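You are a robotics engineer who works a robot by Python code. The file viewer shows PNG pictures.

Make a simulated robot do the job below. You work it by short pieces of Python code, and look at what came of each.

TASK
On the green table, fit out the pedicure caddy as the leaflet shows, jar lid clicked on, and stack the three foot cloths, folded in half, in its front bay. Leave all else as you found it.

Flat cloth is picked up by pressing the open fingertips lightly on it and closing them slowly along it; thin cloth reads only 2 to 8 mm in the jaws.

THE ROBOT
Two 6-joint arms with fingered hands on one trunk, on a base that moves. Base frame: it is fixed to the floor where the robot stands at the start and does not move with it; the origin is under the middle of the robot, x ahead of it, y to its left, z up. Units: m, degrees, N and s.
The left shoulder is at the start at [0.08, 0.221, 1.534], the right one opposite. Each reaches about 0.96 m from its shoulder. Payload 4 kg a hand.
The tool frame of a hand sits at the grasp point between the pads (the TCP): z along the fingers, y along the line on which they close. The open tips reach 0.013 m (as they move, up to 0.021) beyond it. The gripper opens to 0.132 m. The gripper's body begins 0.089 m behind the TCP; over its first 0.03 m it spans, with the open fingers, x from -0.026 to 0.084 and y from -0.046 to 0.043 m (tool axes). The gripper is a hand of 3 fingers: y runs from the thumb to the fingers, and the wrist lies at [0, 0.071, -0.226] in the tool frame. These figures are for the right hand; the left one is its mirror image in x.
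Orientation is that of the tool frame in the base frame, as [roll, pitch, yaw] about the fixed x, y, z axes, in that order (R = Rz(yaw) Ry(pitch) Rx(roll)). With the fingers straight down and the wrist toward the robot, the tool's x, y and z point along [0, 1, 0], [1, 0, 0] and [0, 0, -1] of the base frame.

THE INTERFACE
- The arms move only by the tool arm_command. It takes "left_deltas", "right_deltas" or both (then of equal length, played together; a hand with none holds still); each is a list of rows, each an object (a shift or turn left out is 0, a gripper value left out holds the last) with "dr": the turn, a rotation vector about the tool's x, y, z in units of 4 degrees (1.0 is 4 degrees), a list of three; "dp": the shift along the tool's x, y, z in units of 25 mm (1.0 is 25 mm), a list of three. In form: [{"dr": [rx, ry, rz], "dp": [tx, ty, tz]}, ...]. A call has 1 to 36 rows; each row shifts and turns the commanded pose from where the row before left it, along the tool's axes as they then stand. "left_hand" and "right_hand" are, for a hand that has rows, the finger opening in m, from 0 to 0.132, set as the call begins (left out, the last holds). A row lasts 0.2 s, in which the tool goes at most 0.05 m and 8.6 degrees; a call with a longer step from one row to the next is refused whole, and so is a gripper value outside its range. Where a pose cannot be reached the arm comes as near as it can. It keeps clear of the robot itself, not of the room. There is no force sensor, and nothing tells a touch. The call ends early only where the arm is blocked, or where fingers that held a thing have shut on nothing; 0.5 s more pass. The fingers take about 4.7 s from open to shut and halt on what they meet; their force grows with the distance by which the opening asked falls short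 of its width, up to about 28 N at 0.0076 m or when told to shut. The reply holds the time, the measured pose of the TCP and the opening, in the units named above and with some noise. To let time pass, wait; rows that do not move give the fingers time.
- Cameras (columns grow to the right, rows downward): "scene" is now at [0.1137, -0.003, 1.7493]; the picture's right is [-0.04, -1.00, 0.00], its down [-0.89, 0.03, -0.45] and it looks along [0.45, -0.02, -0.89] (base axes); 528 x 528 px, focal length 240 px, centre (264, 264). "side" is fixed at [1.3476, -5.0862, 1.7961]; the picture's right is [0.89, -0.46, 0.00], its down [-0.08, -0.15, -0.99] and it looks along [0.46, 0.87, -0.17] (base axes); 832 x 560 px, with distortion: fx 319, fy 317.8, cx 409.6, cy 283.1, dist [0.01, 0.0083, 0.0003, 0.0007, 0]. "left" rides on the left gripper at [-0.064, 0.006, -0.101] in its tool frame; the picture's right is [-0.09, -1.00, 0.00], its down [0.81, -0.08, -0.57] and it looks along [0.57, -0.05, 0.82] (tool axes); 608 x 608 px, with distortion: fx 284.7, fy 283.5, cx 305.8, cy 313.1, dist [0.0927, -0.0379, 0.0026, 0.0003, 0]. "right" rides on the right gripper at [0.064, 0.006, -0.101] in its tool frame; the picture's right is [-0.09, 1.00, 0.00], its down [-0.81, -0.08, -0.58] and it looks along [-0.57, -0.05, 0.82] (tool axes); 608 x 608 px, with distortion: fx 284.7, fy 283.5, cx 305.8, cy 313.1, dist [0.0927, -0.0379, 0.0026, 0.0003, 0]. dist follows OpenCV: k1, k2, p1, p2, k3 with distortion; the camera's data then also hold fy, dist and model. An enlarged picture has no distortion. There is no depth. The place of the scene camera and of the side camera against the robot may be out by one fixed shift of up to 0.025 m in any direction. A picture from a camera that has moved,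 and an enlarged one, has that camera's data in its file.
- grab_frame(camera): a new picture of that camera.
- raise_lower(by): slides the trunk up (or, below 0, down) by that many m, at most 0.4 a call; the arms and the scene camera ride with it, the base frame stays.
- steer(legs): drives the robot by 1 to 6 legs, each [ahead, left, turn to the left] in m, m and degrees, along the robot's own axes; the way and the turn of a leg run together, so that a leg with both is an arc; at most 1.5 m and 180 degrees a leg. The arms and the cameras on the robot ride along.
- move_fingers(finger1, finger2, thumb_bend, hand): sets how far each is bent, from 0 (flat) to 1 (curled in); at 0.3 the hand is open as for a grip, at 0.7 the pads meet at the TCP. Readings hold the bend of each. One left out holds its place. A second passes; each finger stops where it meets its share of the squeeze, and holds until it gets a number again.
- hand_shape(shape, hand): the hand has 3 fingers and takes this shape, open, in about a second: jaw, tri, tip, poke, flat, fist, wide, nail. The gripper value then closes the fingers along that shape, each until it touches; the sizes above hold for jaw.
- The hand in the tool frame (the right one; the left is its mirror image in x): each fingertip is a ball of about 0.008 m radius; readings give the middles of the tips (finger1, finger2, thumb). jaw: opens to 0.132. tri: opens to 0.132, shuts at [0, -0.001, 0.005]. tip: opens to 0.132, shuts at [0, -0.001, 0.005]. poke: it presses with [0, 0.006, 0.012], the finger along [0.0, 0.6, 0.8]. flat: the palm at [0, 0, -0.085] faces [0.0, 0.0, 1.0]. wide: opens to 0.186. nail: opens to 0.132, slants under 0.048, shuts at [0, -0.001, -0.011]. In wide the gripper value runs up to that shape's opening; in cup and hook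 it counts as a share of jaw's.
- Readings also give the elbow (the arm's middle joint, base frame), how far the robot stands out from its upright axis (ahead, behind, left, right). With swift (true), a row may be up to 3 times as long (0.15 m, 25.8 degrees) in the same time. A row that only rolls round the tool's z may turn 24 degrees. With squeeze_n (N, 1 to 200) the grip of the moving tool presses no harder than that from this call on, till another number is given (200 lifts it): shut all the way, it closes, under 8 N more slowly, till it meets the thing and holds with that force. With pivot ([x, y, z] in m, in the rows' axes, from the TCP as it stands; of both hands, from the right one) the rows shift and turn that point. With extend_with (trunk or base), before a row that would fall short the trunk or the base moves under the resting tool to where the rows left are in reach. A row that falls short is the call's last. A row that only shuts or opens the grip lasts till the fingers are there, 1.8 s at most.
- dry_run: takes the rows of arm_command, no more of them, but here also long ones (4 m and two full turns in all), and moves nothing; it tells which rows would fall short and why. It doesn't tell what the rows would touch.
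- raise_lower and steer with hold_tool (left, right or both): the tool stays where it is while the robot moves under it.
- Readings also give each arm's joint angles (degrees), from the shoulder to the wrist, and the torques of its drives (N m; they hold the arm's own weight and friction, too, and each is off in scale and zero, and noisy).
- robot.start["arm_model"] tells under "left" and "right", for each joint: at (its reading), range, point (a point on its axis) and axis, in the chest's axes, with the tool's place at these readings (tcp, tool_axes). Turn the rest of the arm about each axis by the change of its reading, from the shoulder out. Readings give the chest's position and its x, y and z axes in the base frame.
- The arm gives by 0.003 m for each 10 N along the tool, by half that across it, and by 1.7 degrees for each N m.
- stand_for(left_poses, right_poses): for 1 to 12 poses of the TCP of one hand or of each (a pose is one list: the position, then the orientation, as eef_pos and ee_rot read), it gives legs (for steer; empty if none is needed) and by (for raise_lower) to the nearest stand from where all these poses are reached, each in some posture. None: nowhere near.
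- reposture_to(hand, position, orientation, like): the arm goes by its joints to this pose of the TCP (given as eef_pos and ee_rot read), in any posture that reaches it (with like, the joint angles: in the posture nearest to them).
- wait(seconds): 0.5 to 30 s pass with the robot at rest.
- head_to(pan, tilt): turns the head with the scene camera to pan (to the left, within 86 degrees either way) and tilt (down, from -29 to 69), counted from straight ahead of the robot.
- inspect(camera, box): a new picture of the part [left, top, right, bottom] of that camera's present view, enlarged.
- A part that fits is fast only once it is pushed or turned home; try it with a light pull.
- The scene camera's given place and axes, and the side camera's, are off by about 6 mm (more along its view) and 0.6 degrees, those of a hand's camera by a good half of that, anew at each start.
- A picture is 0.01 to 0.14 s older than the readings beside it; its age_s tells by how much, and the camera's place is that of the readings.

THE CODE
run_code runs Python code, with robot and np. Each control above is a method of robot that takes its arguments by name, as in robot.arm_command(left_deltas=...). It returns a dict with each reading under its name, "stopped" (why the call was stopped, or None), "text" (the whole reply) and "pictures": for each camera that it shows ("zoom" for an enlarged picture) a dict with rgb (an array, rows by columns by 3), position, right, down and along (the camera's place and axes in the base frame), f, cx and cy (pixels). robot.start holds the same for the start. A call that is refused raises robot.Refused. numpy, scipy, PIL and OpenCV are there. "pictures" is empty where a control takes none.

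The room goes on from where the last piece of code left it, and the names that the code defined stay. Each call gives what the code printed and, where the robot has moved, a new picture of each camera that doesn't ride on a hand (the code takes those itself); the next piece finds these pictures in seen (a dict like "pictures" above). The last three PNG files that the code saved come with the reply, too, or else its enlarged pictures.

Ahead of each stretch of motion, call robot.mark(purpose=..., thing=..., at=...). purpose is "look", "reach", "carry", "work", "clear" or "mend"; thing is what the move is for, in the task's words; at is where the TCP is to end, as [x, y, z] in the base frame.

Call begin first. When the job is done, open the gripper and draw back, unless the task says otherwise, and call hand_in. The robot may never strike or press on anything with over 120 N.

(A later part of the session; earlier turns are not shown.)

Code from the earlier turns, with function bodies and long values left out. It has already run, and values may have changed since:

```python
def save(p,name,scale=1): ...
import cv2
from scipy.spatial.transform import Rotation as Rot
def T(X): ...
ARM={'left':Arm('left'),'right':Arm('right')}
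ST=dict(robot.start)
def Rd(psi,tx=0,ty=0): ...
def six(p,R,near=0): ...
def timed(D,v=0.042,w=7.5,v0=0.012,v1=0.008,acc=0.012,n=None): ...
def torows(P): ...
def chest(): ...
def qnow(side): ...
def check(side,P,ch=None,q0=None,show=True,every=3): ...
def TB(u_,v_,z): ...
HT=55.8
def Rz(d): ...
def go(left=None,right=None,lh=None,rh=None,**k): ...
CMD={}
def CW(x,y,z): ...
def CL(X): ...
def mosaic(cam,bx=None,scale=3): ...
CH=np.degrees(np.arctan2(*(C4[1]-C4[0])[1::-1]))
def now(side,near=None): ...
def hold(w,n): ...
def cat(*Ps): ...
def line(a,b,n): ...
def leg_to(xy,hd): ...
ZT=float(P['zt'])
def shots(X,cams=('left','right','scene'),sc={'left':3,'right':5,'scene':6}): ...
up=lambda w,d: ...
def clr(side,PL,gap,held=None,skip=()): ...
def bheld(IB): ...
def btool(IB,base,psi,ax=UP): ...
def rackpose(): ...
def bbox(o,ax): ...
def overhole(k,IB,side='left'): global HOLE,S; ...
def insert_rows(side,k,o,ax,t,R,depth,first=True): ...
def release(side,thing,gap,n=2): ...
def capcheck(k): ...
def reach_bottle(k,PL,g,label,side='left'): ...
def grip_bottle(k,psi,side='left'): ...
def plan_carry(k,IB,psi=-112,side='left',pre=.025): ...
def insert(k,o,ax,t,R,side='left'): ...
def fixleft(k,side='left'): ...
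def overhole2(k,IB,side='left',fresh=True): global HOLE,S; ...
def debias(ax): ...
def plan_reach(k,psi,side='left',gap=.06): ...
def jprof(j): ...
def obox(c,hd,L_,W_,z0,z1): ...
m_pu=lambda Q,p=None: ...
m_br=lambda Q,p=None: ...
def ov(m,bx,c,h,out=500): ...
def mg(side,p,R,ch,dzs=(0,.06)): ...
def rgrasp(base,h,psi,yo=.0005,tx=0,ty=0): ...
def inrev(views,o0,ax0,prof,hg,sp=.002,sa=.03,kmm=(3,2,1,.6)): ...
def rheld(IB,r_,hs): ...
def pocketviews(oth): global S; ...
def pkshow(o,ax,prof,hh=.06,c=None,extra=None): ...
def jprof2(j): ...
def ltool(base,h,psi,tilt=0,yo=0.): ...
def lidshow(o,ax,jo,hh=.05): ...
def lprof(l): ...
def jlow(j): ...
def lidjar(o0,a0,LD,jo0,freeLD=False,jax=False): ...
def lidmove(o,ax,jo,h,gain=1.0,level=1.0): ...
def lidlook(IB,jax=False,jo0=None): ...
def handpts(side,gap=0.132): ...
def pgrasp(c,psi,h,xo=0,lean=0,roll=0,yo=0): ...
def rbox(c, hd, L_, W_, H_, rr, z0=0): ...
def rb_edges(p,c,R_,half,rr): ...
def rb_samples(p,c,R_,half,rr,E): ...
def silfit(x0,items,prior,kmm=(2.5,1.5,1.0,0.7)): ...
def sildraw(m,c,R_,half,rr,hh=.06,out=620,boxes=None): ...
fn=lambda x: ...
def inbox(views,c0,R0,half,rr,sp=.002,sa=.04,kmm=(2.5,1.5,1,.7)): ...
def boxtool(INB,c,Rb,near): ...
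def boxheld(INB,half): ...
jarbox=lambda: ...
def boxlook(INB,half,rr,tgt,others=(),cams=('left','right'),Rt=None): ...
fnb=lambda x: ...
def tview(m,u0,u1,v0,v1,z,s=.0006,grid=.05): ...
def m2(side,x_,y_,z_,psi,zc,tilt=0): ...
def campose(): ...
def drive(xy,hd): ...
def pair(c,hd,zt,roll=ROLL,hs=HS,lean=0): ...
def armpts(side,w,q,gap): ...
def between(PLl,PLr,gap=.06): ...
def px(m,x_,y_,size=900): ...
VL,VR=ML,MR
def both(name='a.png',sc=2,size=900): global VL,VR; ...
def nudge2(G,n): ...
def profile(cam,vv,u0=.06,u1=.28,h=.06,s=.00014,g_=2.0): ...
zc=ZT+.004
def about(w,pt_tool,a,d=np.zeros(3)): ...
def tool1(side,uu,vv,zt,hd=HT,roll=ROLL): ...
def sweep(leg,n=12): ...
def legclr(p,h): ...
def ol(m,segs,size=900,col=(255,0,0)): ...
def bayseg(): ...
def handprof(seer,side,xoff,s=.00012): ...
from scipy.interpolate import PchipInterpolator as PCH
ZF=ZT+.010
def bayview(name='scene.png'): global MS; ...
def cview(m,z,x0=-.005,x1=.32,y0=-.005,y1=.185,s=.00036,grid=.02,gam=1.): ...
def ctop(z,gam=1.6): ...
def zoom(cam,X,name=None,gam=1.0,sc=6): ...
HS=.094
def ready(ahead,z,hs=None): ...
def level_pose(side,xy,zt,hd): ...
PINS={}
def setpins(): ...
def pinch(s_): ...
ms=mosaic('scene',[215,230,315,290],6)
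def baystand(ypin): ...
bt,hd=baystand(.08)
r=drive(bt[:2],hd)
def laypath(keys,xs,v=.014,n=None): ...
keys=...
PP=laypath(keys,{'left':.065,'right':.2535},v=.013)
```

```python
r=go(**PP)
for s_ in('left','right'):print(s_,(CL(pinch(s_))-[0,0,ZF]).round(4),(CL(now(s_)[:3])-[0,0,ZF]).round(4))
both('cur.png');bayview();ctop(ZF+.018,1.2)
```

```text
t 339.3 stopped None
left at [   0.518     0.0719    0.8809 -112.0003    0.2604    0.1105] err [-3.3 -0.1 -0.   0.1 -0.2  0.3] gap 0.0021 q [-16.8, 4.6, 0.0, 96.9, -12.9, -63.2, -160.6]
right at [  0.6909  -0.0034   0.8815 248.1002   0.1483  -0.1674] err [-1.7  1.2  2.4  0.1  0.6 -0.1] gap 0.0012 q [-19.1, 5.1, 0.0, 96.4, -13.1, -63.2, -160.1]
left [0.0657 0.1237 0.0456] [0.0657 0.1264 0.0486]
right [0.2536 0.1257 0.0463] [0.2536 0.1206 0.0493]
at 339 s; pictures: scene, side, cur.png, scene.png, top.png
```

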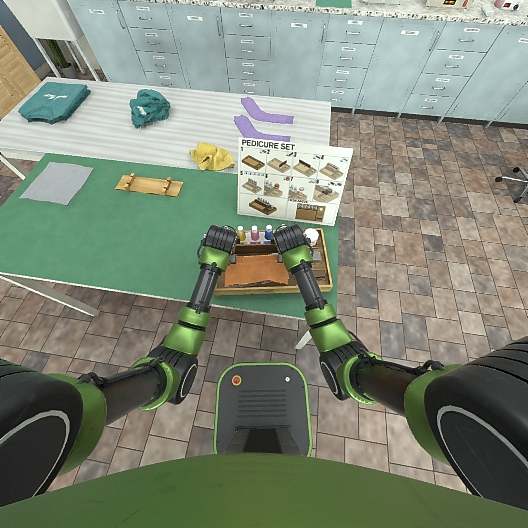

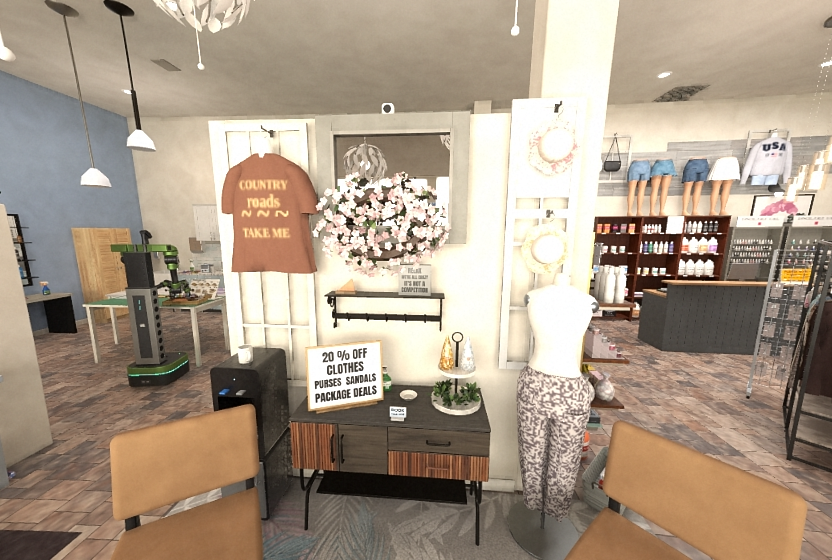

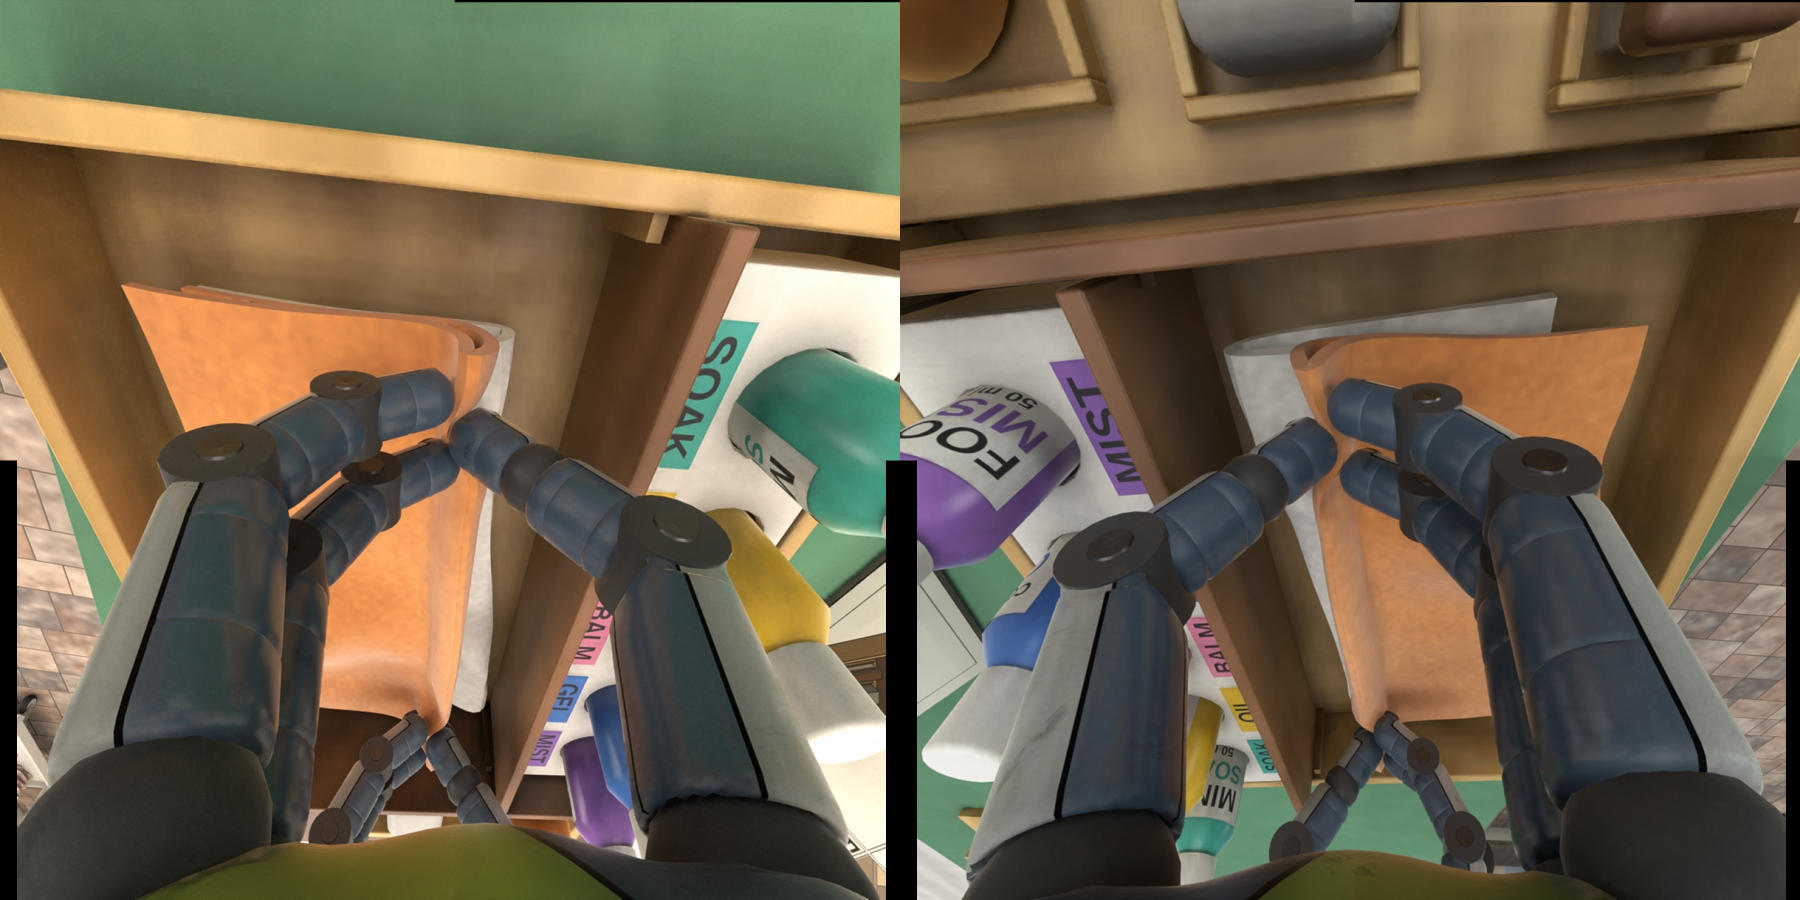

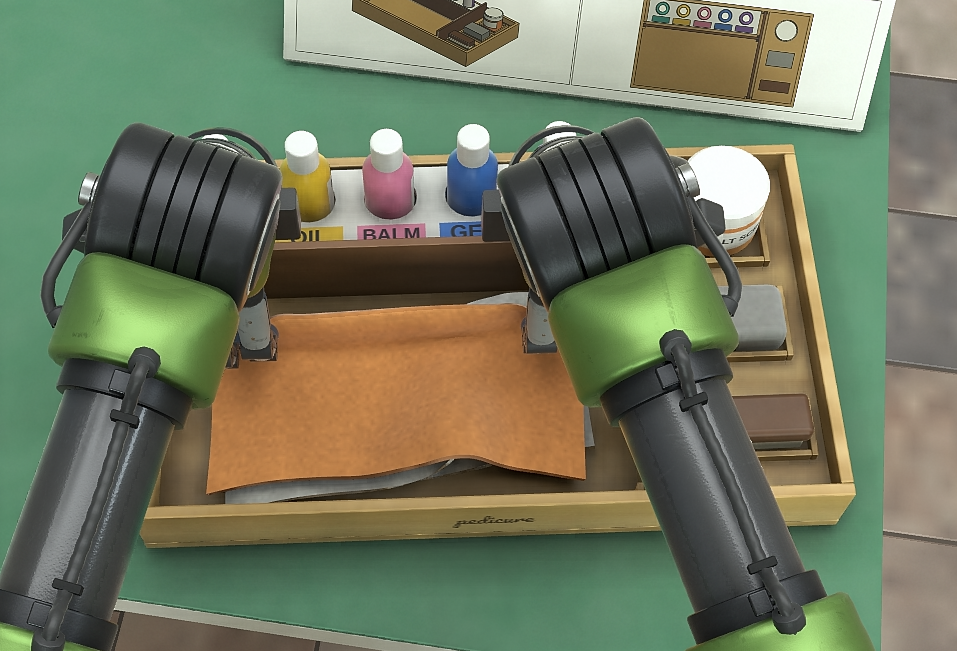

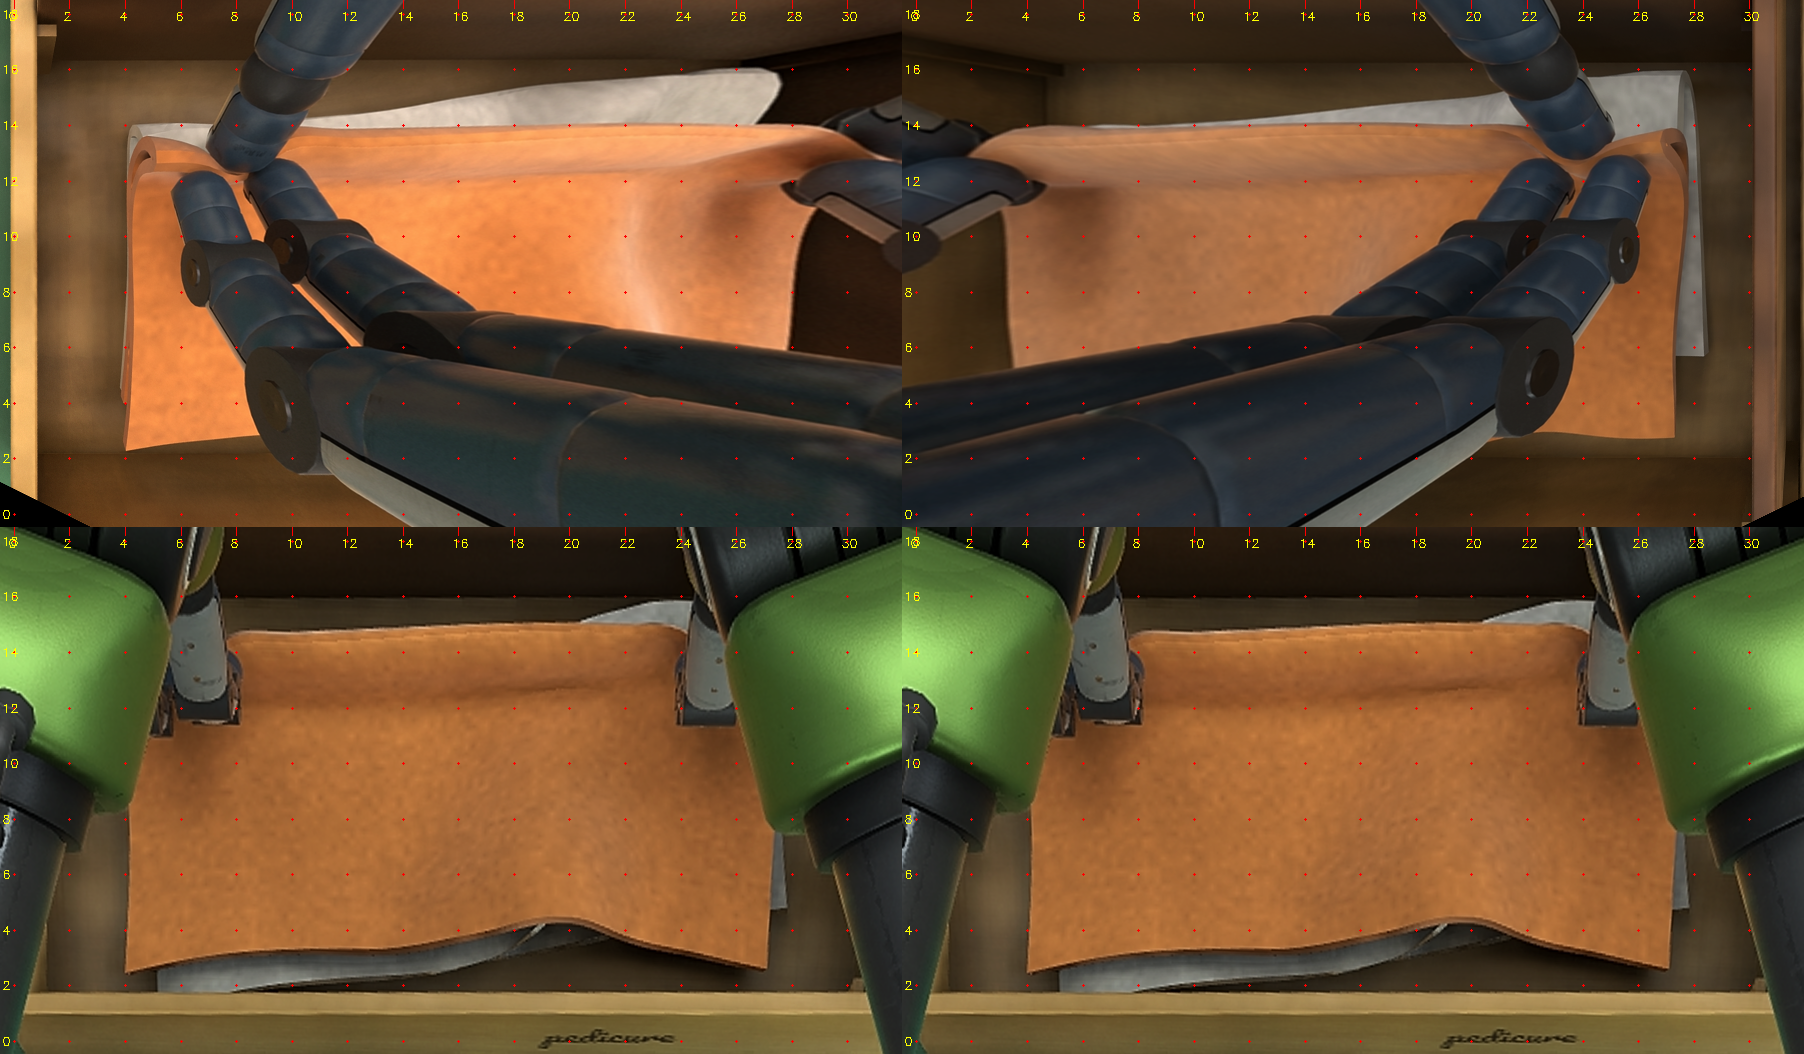

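```python
robot.mark(purpose='clear',thing='orange foot cloth',at=[float(x) for x in up(CMD['right'],.03)[:3]])
PP={s_:cat(hold(CMD[s_],3),line(CMD[s_],up(CMD[s_],.03),3)) for s_ in('left','right')}
r=go(**PP,lh=.018,rh=.024)
both('cur.png');bayview();ctop(ZF+.018,1.2)
```

```text
t 341.7 stopped None
left at [   0.5175    0.0729    0.9107 -112.0005    0.2978    0.2032] err [-3.8  0.9 -0.2  0.1 -0.1  0.4] gap 0.0186 q [-16.7, 5.2, 0.0, 101.1, -12.4, -67.9, -161.8]
right at [  0.6912  -0.0036   0.9116 248.1003   0.2411  -0.2047] err [-1.4  1.   2.5  0.1  0.7 -0.2] gap 0.0261 q [-19.1, 5.6, 0.0, 100.8, -12.6, -68.0, -161.3]
at 342 s; pictures: scene, side, cur.png, scene.png, top.png
```

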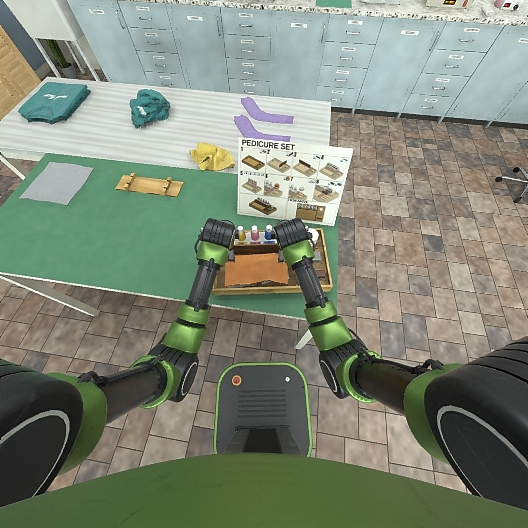

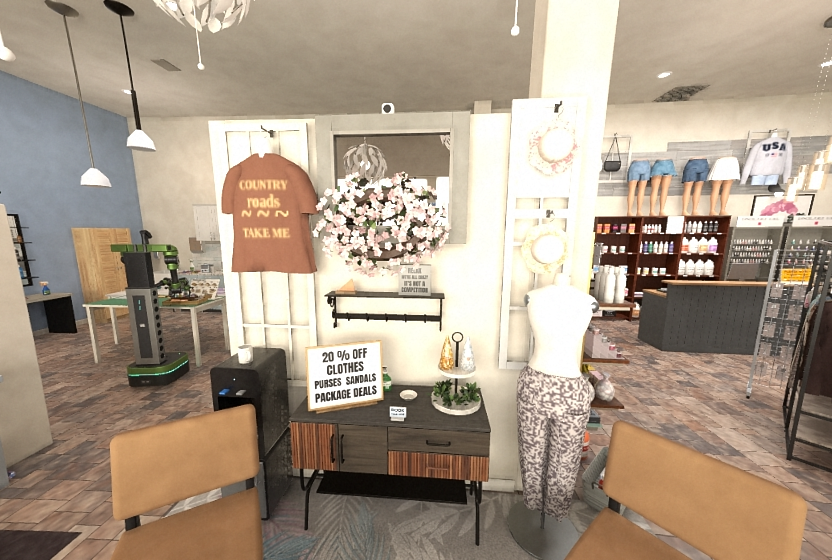

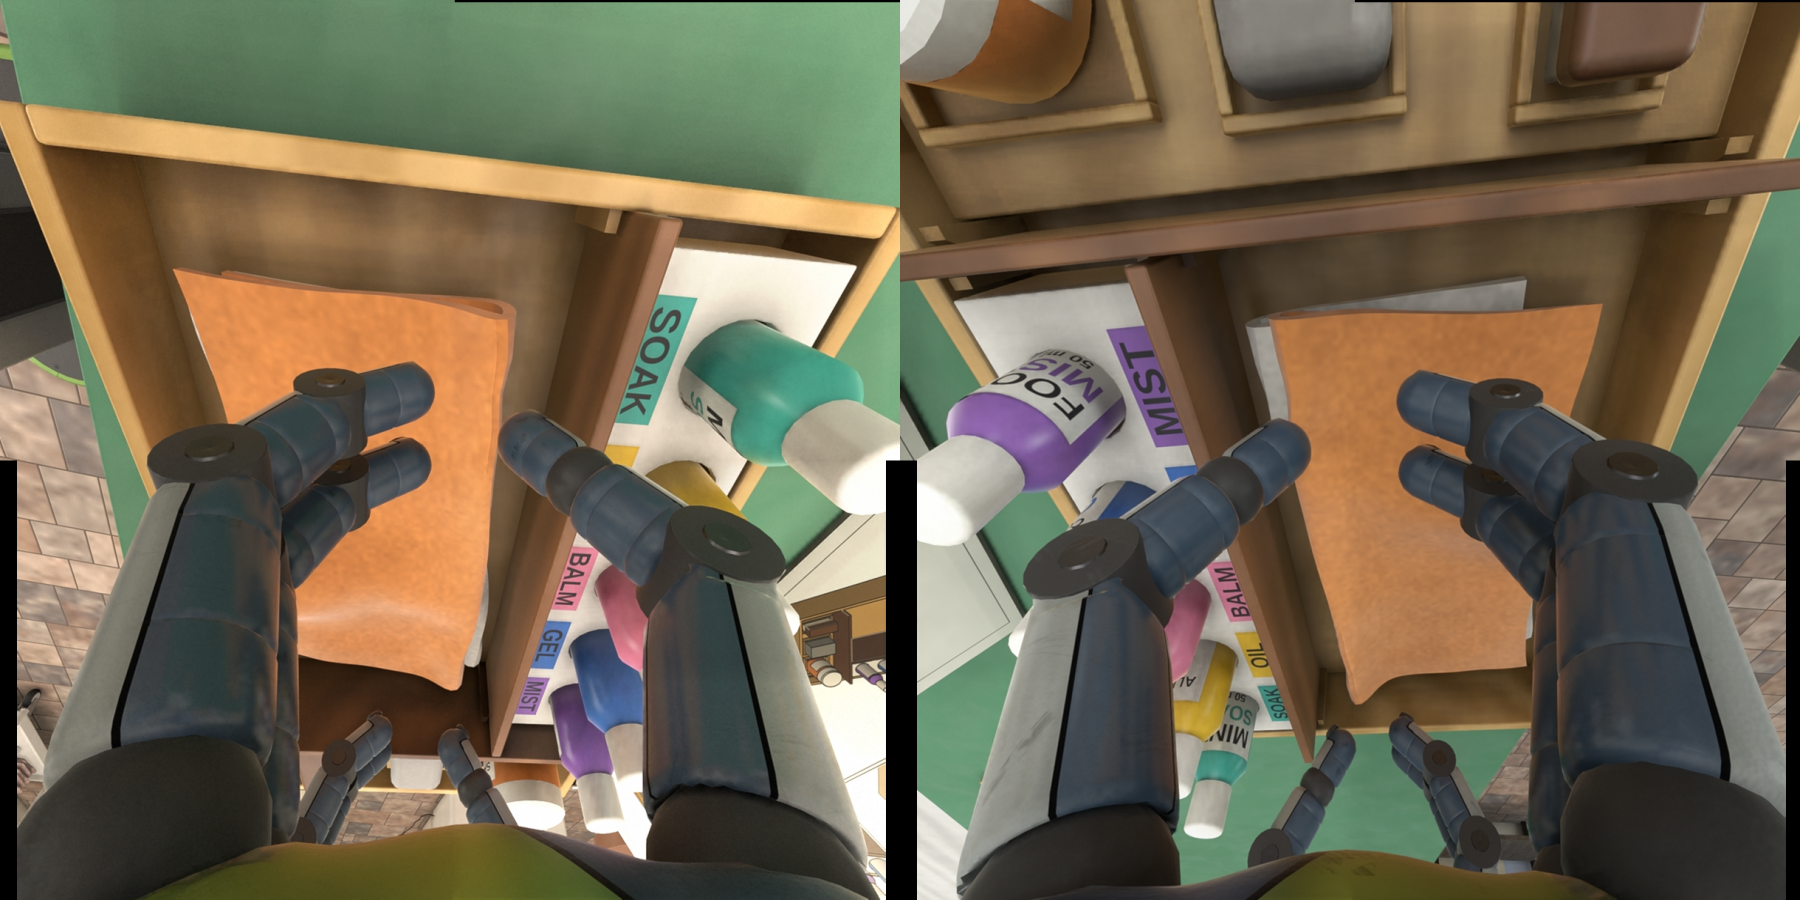

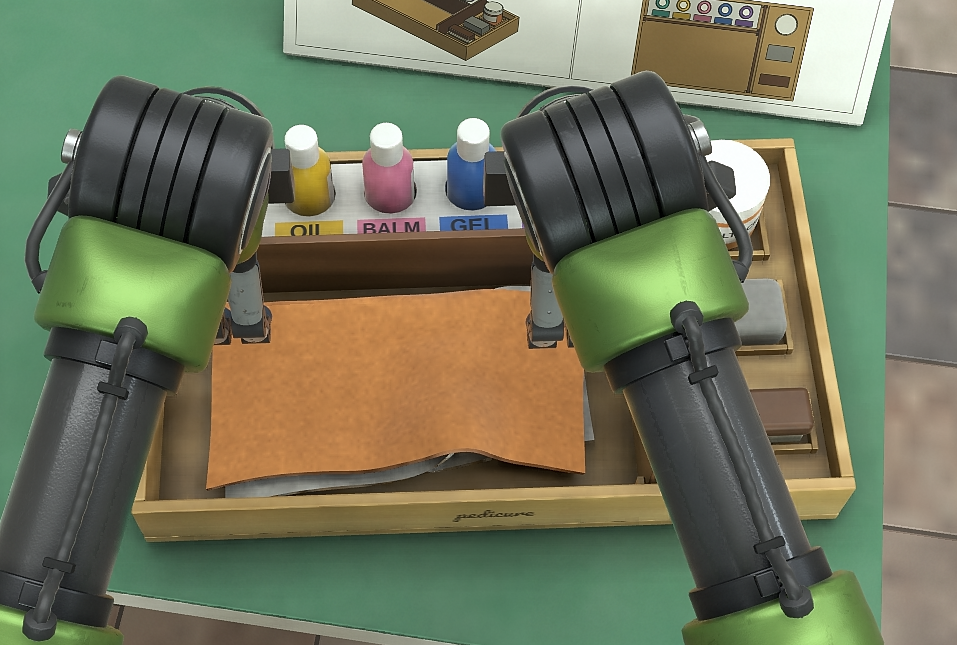

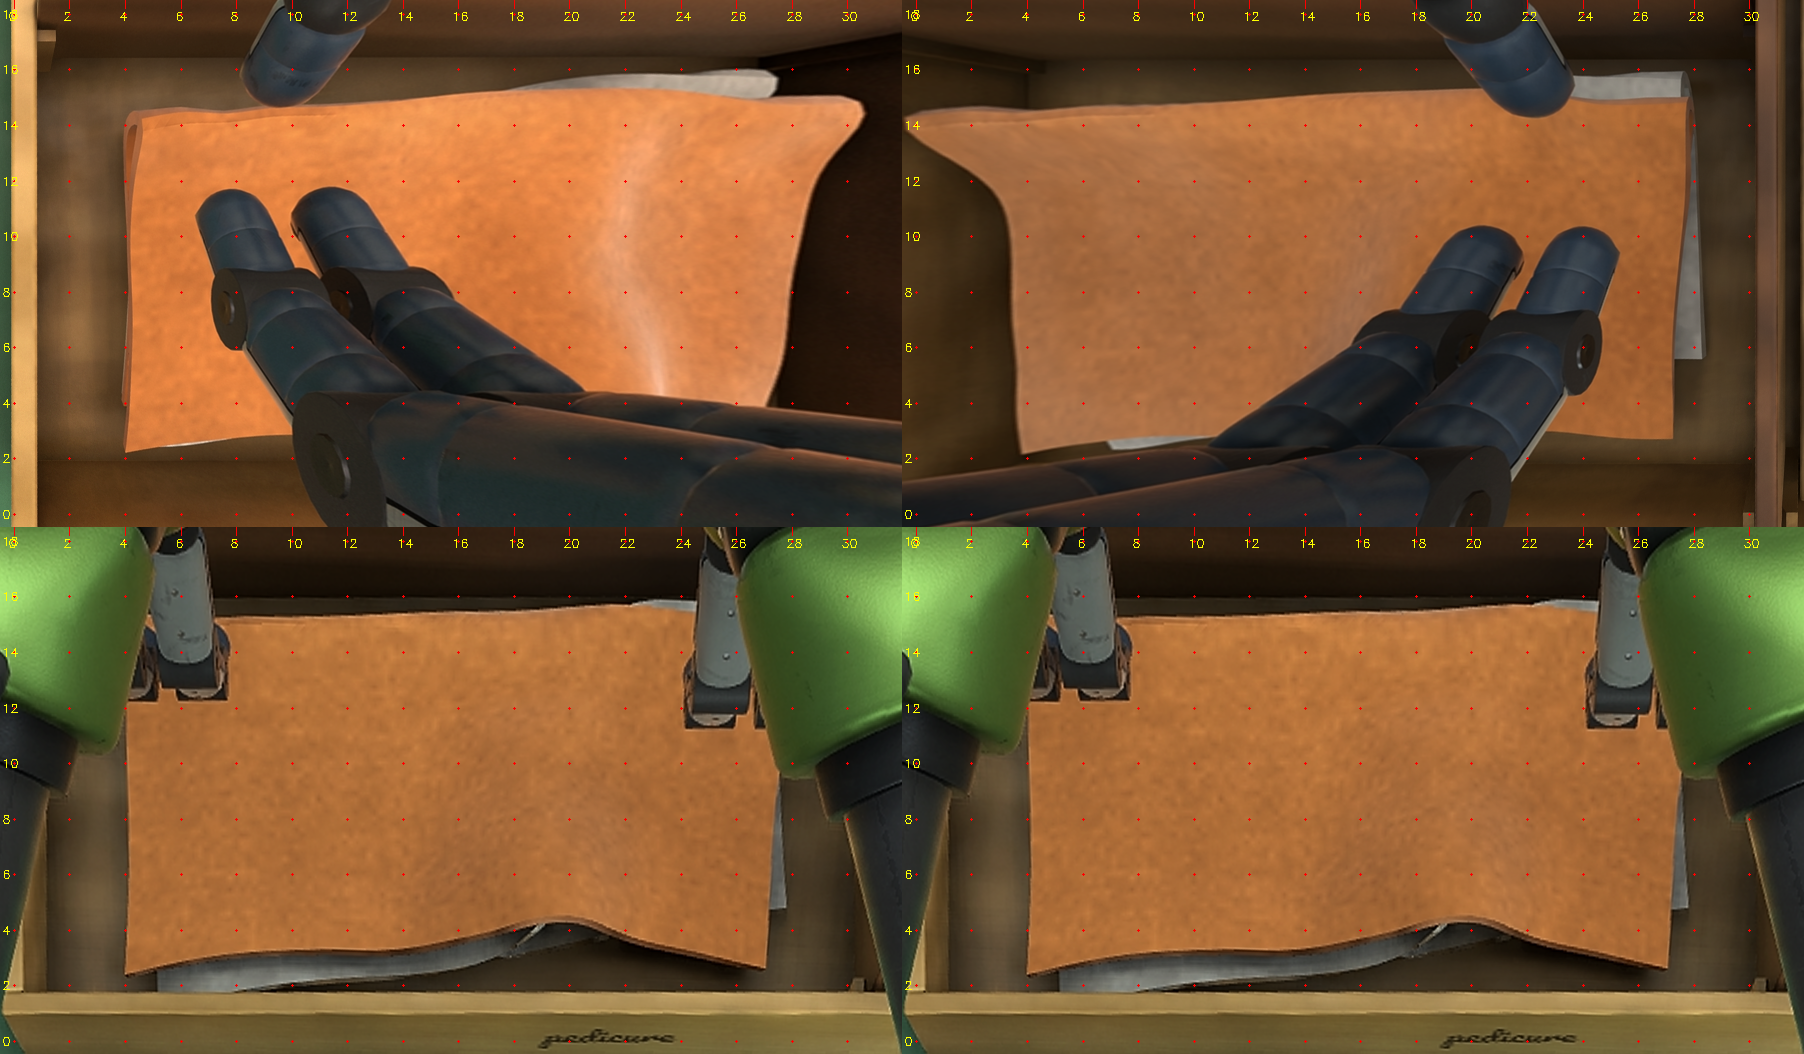

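```python
c_,C_=chest();x0,y0,hh=ST['robot x, y, heading'];b0=np.array([x0,y0,0]);print(c_,Rz(hh).T@(c_-b0),ST['stands out'],ST['trunk travel left (down, up)'])
cl_=Rz(hh).T@(c_-b0);Cl_=Rz(hh).T@C_
def test(bu,bv,hd,dz,zs=(ZT+.0015,ZT+.06,ZT+.125)):
    b=TB(bu,bv,0);ch=(b+Rz(hd)@cl_+[0,0,dz],Rz(hd)@Cl_);res=[]
    for s_,sg in(('left',1),('right',-1)):
        A=ARM[s_];q=qnow(s_)
        for z in zs:
            R=Rd(HT+180);p=TB(.464,1.341+sg*.094,z+.013)
            for k in range(3):q,e=A.ik(ch[1].T@(p-ch[0]),ch[1].T@R,q)
            m=A.margin(q);res.append((round(float(m.min()),1),int(m.argmin()),round(float(e),3),int(np.degrees(q[3]))))
    print(bu,bv,dz,'leg %.3f'%legclr(b[:2],hd),res)
for bu in(-.32,-.30):
    for dz in(0,-.03,-.06,-.09):test(bu,1.33,HT,dz)
test(-.24,1.20,HT,0);test(-.2,1.17,HT+5,0)
```

```text
[ 0.4025 -0.4694  1.4471] [0.0015 0.0018 1.4471] [0.61, 0.29, 0.31, 0.31] [-0.7, 0.14]
-0.32 1.33 0 leg 0.047 [(-4.0, 2, 0.036, -13), (-5.2, 2, 0.005, -15), (-18.3, 2, 0.0, -18), (-4.3, 2, 0.04, -14), (5.7, 2, 0.013, -14), (-16.1, 2, 0.0, -20)]
-0.32 1.33 -0.03 leg 0.047 [(-4.0, 2, 0.02, -14), (-7.1, 2, 0.0, -16), (-24.5, 2, 0.0, -19), (-4.3, 2, 0.023, -16), (-3.5, 2, 0.0, -17), (-22.8, 2, 0.0, -21)]
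-0.32 1.33 -0.06 leg 0.047 [(-4.8, 2, 0.005, -15), (-17.0, 2, 0.0, -18), (-29.3, 2, 0.0, -19), (-6.7, 2, 0.008, -18), (-14.8, 2, 0.0, -20), (-27.7, 2, 0.0, -21)]
-0.32 1.33 -0.09 leg 0.047 [(7.5, 5, 0.0, -9), (4.8, 5, 0.0, -8), (3.2, 5, 0.0, -7), (10.3, 5, 0.0, -11), (6.9, 5, 0.0, -9), (5.0, 5, 0.0, -8)]
-0.3 1.33 0 leg 0.027 [(-4.0, 2, 0.019, -16), (-11.4, 2, 0.0, -21), (-28.3, 2, 0.0, -26), (-4.3, 2, 0.022, -18), (-8.5, 2, 0.0, -22), (-26.7, 2, 0.0, -27)]
-0.3 1.33 -0.03 leg 0.027 [(11.9, 2, 0.001, -14), (6.5, 5, 0.0, -9), (4.4, 5, 0.0, -7), (11.5, 5, 0.005, -12), (8.9, 5, 0.0, -10), (6.4, 5, 0.0, -9)]
-0.3 1.33 -0.06 leg 0.027 [(8.2, 5, 0.0, -10), (5.4, 5, 0.0, -8), (3.7, 5, 0.0, -7), (11.0, 5, 0.0, -12), (7.6, 5, 0.0, -9), (5.5, 5, 0.0, -8)]
-0.3 1.33 -0.09 leg 0.027 [(6.5, 5, 0.0, -9), (4.5, 5, 0.0, -8), (3.1, 5, 0.0, -7), (8.9, 5, 0.0, -10), (6.5, 5, 0.0, -9), (4.8, 5, 0.0, -8)]
-0.24 1.2 0 leg 0.045 [(-9.9, 5, 0.0, 1), (-9.6, 5, 0.0, 1), (-9.4, 5, 0.0, 0), (26.1, 2, 0.011, -23), (26.9, 5, 0.0, -21), (21.6, 5, 0.0, -18)]
-0.2 1.17 0 leg 0.046 [(-13.5, 5, 0.0, 3), (-12.7, 5, 0.0, 3), (-12.1, 5, 0.0, 2), (34.7, 5, 0.0, -26), (28.5, 5, 0.0, -22), (24.1, 5, 0.0, -20)]
at 342 s; pictures: none, as the robot has not moved
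```

```python
def test(bu,bv,hd,dz,zs=(ZT+.125,ZT+.06,ZT+.0015)):
    b=TB(bu,bv,0);ch=(b+Rz(hd)@cl_+[0,0,dz],Rz(hd)@Cl_);res=[]
    for s_,sg in(('left',1),('right',-1)):
        A=ARM[s_];q=qnow(s_);R=Rd(HT+180)
        for uu in np.linspace(.2,.464,8):q,e=A.ik(ch[1].T@(TB(uu,1.341+sg*.094,zs[0]+.013)-ch[0]),ch[1].T@R,q)
        for z in zs:
            q,e=A.ik(ch[1].T@(TB(.464,1.341+sg*.094,z+.013)-ch[0]),ch[1].T@R,q)
            m=A.margin(q);res.append((round(float(m.min()),1),int(m.argmin()),round(float(e),3),int(np.degrees(q[2]))))
    print(bu,bv,dz,'leg %.3f'%legclr(b[:2],hd),res)
for bu,dz in((-.32,-.08),(-.32,-.10),(-.335,-.10),(-.335,-.12)):test(bu,1.337,HT,dz)
G_=ready(.51,ZT+.125)
PP=nudge2(G_,4)
for s_ in PP:check(s_,PP[s_],show=False);clr(s_,PP[s_],.03,skip=('caddy','table'))
tb=TB(-.318,1.322,0);leg=leg_to(tb[:2],HT);print(leg)
for p,h in sweep(leg)[::2]+sweep(leg)[-1:]:
    X=[np.r_[p,0]+Rz(h)@np.r_[.51,d,0] for d in(HS,-HS)]
    print(T(np.r_[p,0]).round(3),round(h,1),'leg',round(legclr(p,h),3),'hands in caddy',CL(X[0])[:2].round(3),CL(X[1])[:2].round(3))
```

```text
-0.32 1.337 -0.08 leg 0.047 [(4.1, 5, 0.0, 53), (6.0, 5, 0.0, 43), (9.6, 5, 0.0, 23), (4.6, 5, 0.0, 53), (6.5, 5, 0.0, 42), (10.4, 5, 0.0, 22)]
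-0.32 1.337 -0.1 leg 0.047 [(3.7, 5, 0.0, 55), (5.3, 5, 0.0, 46), (7.8, 5, 0.0, 32), (4.1, 5, 0.0, 55), (5.8, 5, 0.0, 46), (8.4, 5, 0.0, 32)]
-0.335 1.337 -0.1 leg 0.062 [(3.9, 5, 0.0, 49), (5.7, 5, 0.0, 38), (9.0, 2, 0.004, 10), (4.3, 5, 0.0, 48), (6.3, 5, 0.0, 38), (10.9, 5, 0.005, 12)]
-0.335 1.337 -0.12 leg 0.062 [(3.5, 5, 0.0, 51), (5.1, 5, 0.0, 42), (7.8, 5, 0.0, 26), (3.9, 5, 0.0, 51), (5.5, 5, 0.0, 42), (8.4, 5, 0.0, 25)]
left rows 4 worst margin(deg,row,joint) (np.float64(9.6), 4, 5) err 0.0000 max dq 3.4 min elbow z 1.08
clear {'hand:long': (0.015, 0), 'hand:rack': (0.034, 0), 'hand:teal': (0.022, 0), 'hand:yel': (0.031, 0)}
right rows 4 worst margin(deg,row,joint) (np.float64(9.7), 4, 5) err 0.0000 max dq 3.4 min elbow z 1.08
clear {'hand:long': (0.02, 0), 'hand:short': (0.03, 0), 'hand:pur': (0.03, 0)}
[0.1192255158640525, 1.1075370560316995, -11.300000000000011]
[-0.335  0.302] 66.2 leg 0.136 hands in caddy [-0.007  0.105] [0.181 0.099]
[-0.346  0.488] 64.3 leg 0.281 hands in caddy [-0.174  0.136] [0.014 0.124]
[-0.35   0.673] 62.4 leg 0.444 hands in caddy [-0.339  0.173] [-0.152  0.154]
[-0.349  0.859] 60.5 leg 0.391 hands in caddy [-0.503  0.215] [-0.317  0.19 ]
[-0.341  1.044] 58.6 leg 0.226 hands in caddy [-0.666  0.262] [-0.48   0.232]
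[-0.327  1.23 ] 56.7 leg 0.086 hands in caddy [-0.827  0.315] [-0.642  0.278]
[-0.318  1.322] 55.8 leg 0.046 hands in caddy [-0.907  0.343] [-0.723  0.304]
at 342 s; pictures: none, as the robot has not moved
```

```python
robot.mark(purpose='reach',thing='grey foot cloth',at=[float(x) for x in TB(.464,1.247,ZT+.015)])
r=go(**PP,lh=.030,rh=.030)
r=drive(tb[:2],HT)
print(ST['chest position'])
ms=shots([TB(a,b,ZT) for a in(.31,.62) for b in(1.18,1.50)],('scene',))['scene'];ms['tag']='x'
save(tview(ms,.31,.62,1.18,1.50,zc,.00036),'top.png')
```

```text
t 343.1 stopped None
left at [   0.5115    0.0368    0.9606 -112.9      -0.8291    0.3502] err [-3.5  0.6  0.4  0.1  0.1  0.2] gap 0.0297 q [-18.9, 3.1, 0.0, 112.5, -12.1, -78.2, -162.6]
right at [  0.6844  -0.0364   0.9592 247.      -1.1967   0.508 ] err [-2.1  0.4  1.8  0.   0.4 -0.1] gap 0.0315 q [-19.6, 3.5, 0.0, 111.9, -12.5, -78.4, -161.9]
t 348.8 None leg [  0.119   1.108 -11.3  ] at [-0.5324, 0.1573, 57.2] table [-0.334  1.337]
left [-1.9 -0.3  0.4  0.1 -0.1  0.1]
right [-1.  -0.6  2.5  0.   0.3 -0.2]
[-0.5307, 0.1605, 1.4471]
at 349 s; pictures: scene, side, top.png
```

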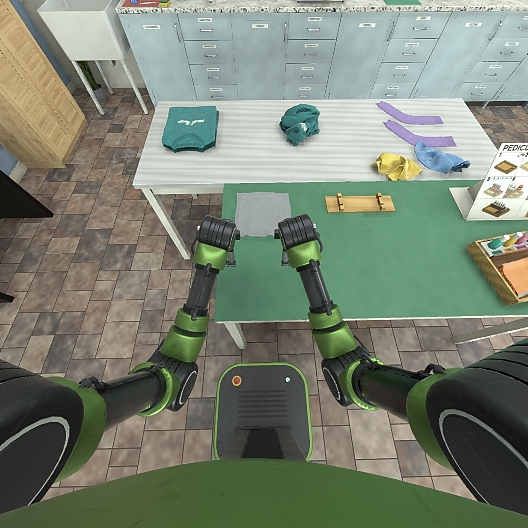

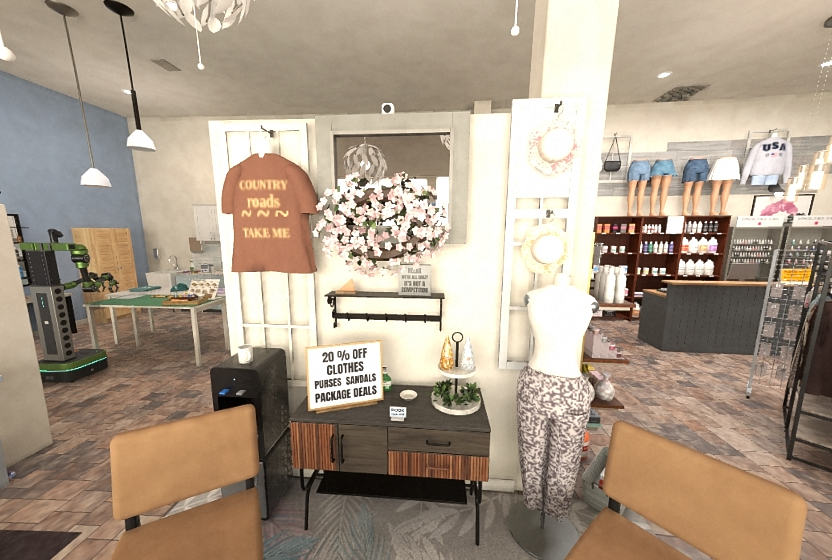

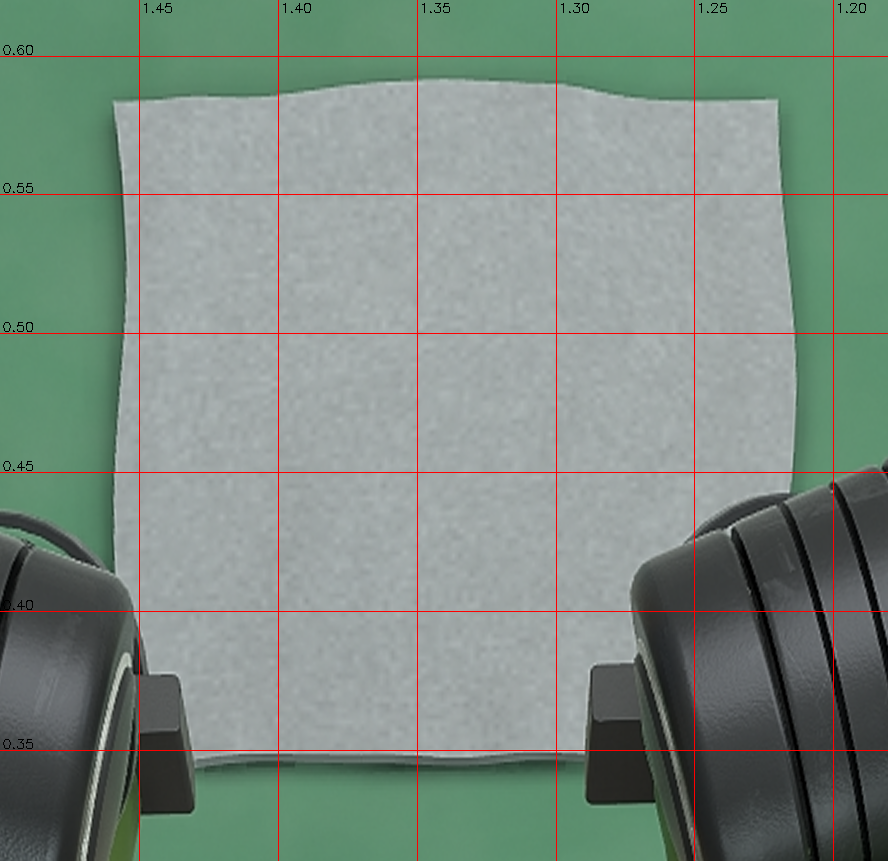

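```python
Gp={'left':level_pose('left',TB(.459,1.430,0),ZT+.165,HT),'right':level_pose('right',TB(.459,1.242,0),ZT+.165,HT)}
PP={}
for s_ in Gp:
    w=CMD[s_];d=Gp[s_]-now(s_);d[3]=(d[3]+180)%360-180
    PP[s_]=line(w,w+d,9);Q=check(s_,PP[s_],show=False);print(np.degrees(Q[-1]).round(0))
dr=robot.dry_run(left_deltas=torows(PP['left']),right_deltas=torows(PP['right']));print(dr['text'][:600])
```

```text
left rows 9 worst margin(deg,row,joint) (np.float64(5.4), 7, 5) err 0.0000 max dq 11.1 min elbow z 1.08
[ -13.   53.   39.   -9.  -53. -166.]
right rows 9 worst margin(deg,row,joint) (np.float64(4.6), 7, 5) err 0.0000 max dq 10.3 min elbow z 1.08
[  -9.   51.   42.   -8.  -56. -167.]
every row is in reach
left fingertips at the last pose, as now bent (base frame): [[-0.186, 0.853, 0.994], [-0.166, 0.839, 0.994], [-0.15, 0.885, 0.995]]
right fingertips at the last pose, as now bent (base frame): [[-0.01, 0.733, 0.998], [-0.03, 0.747, 0.998], [0.006, 0.779, 0.997]]
at 349 s; pictures: scene, side
```

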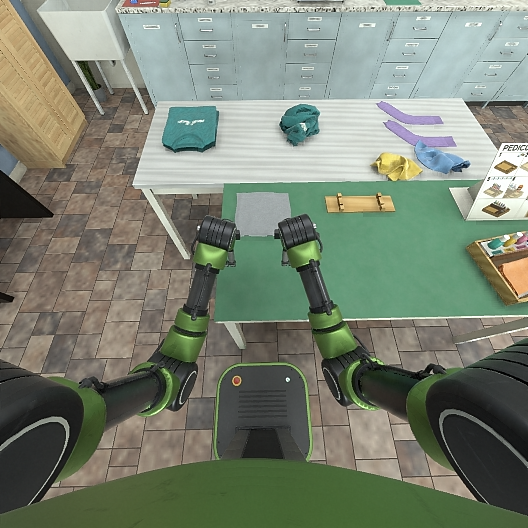

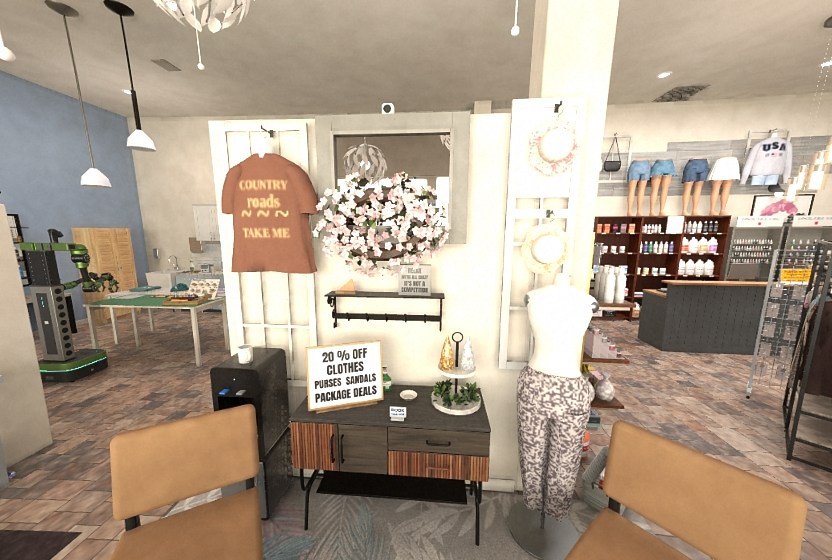

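```python
r=go(**PP)
print(ST['chest position'])
both('cur.png')
a=tview(VL,.31,.62,1.18,1.49,zc,.00036);b=tview(VR,.31,.62,1.18,1.49,zc,.00036)
save(np.hstack([a,b]),'top.png')
for s_ in('left','right'):print(s_,T(now(s_)[:3]).round(4),now(s_))
```

```text
t 351.4 stopped None
left at [  -0.1633    0.865     0.9991 -123.9993   -0.6073    0.5303] err [-1.4  0.1 -0.2  0.3  0.   0.1] gap 0.0297 q [-12.6, 50.5, 0.0, 44.2, -8.8, -56.2, -166.2]
right at [ -0.0066   0.7585   1.0023 236.1     -1.494    1.0039] err [ 0.6 -0.9  5.   0.3  0.5 -0.3] gap 0.0315 q [-9.7, 48.7, 0.0, 48.4, -7.7, -59.4, -167.6]
[-0.5272, 0.1612, 1.4471]
left [0.4592 1.4291] [  -0.1626    0.8646    0.999  -123.9677   -0.7124    0.4635]
right [0.4584 1.2401] [ -0.0067   0.7577   1.0024 236.049   -1.5942   1.0741]
at 351 s; pictures: scene, side, cur.png, top.png
```

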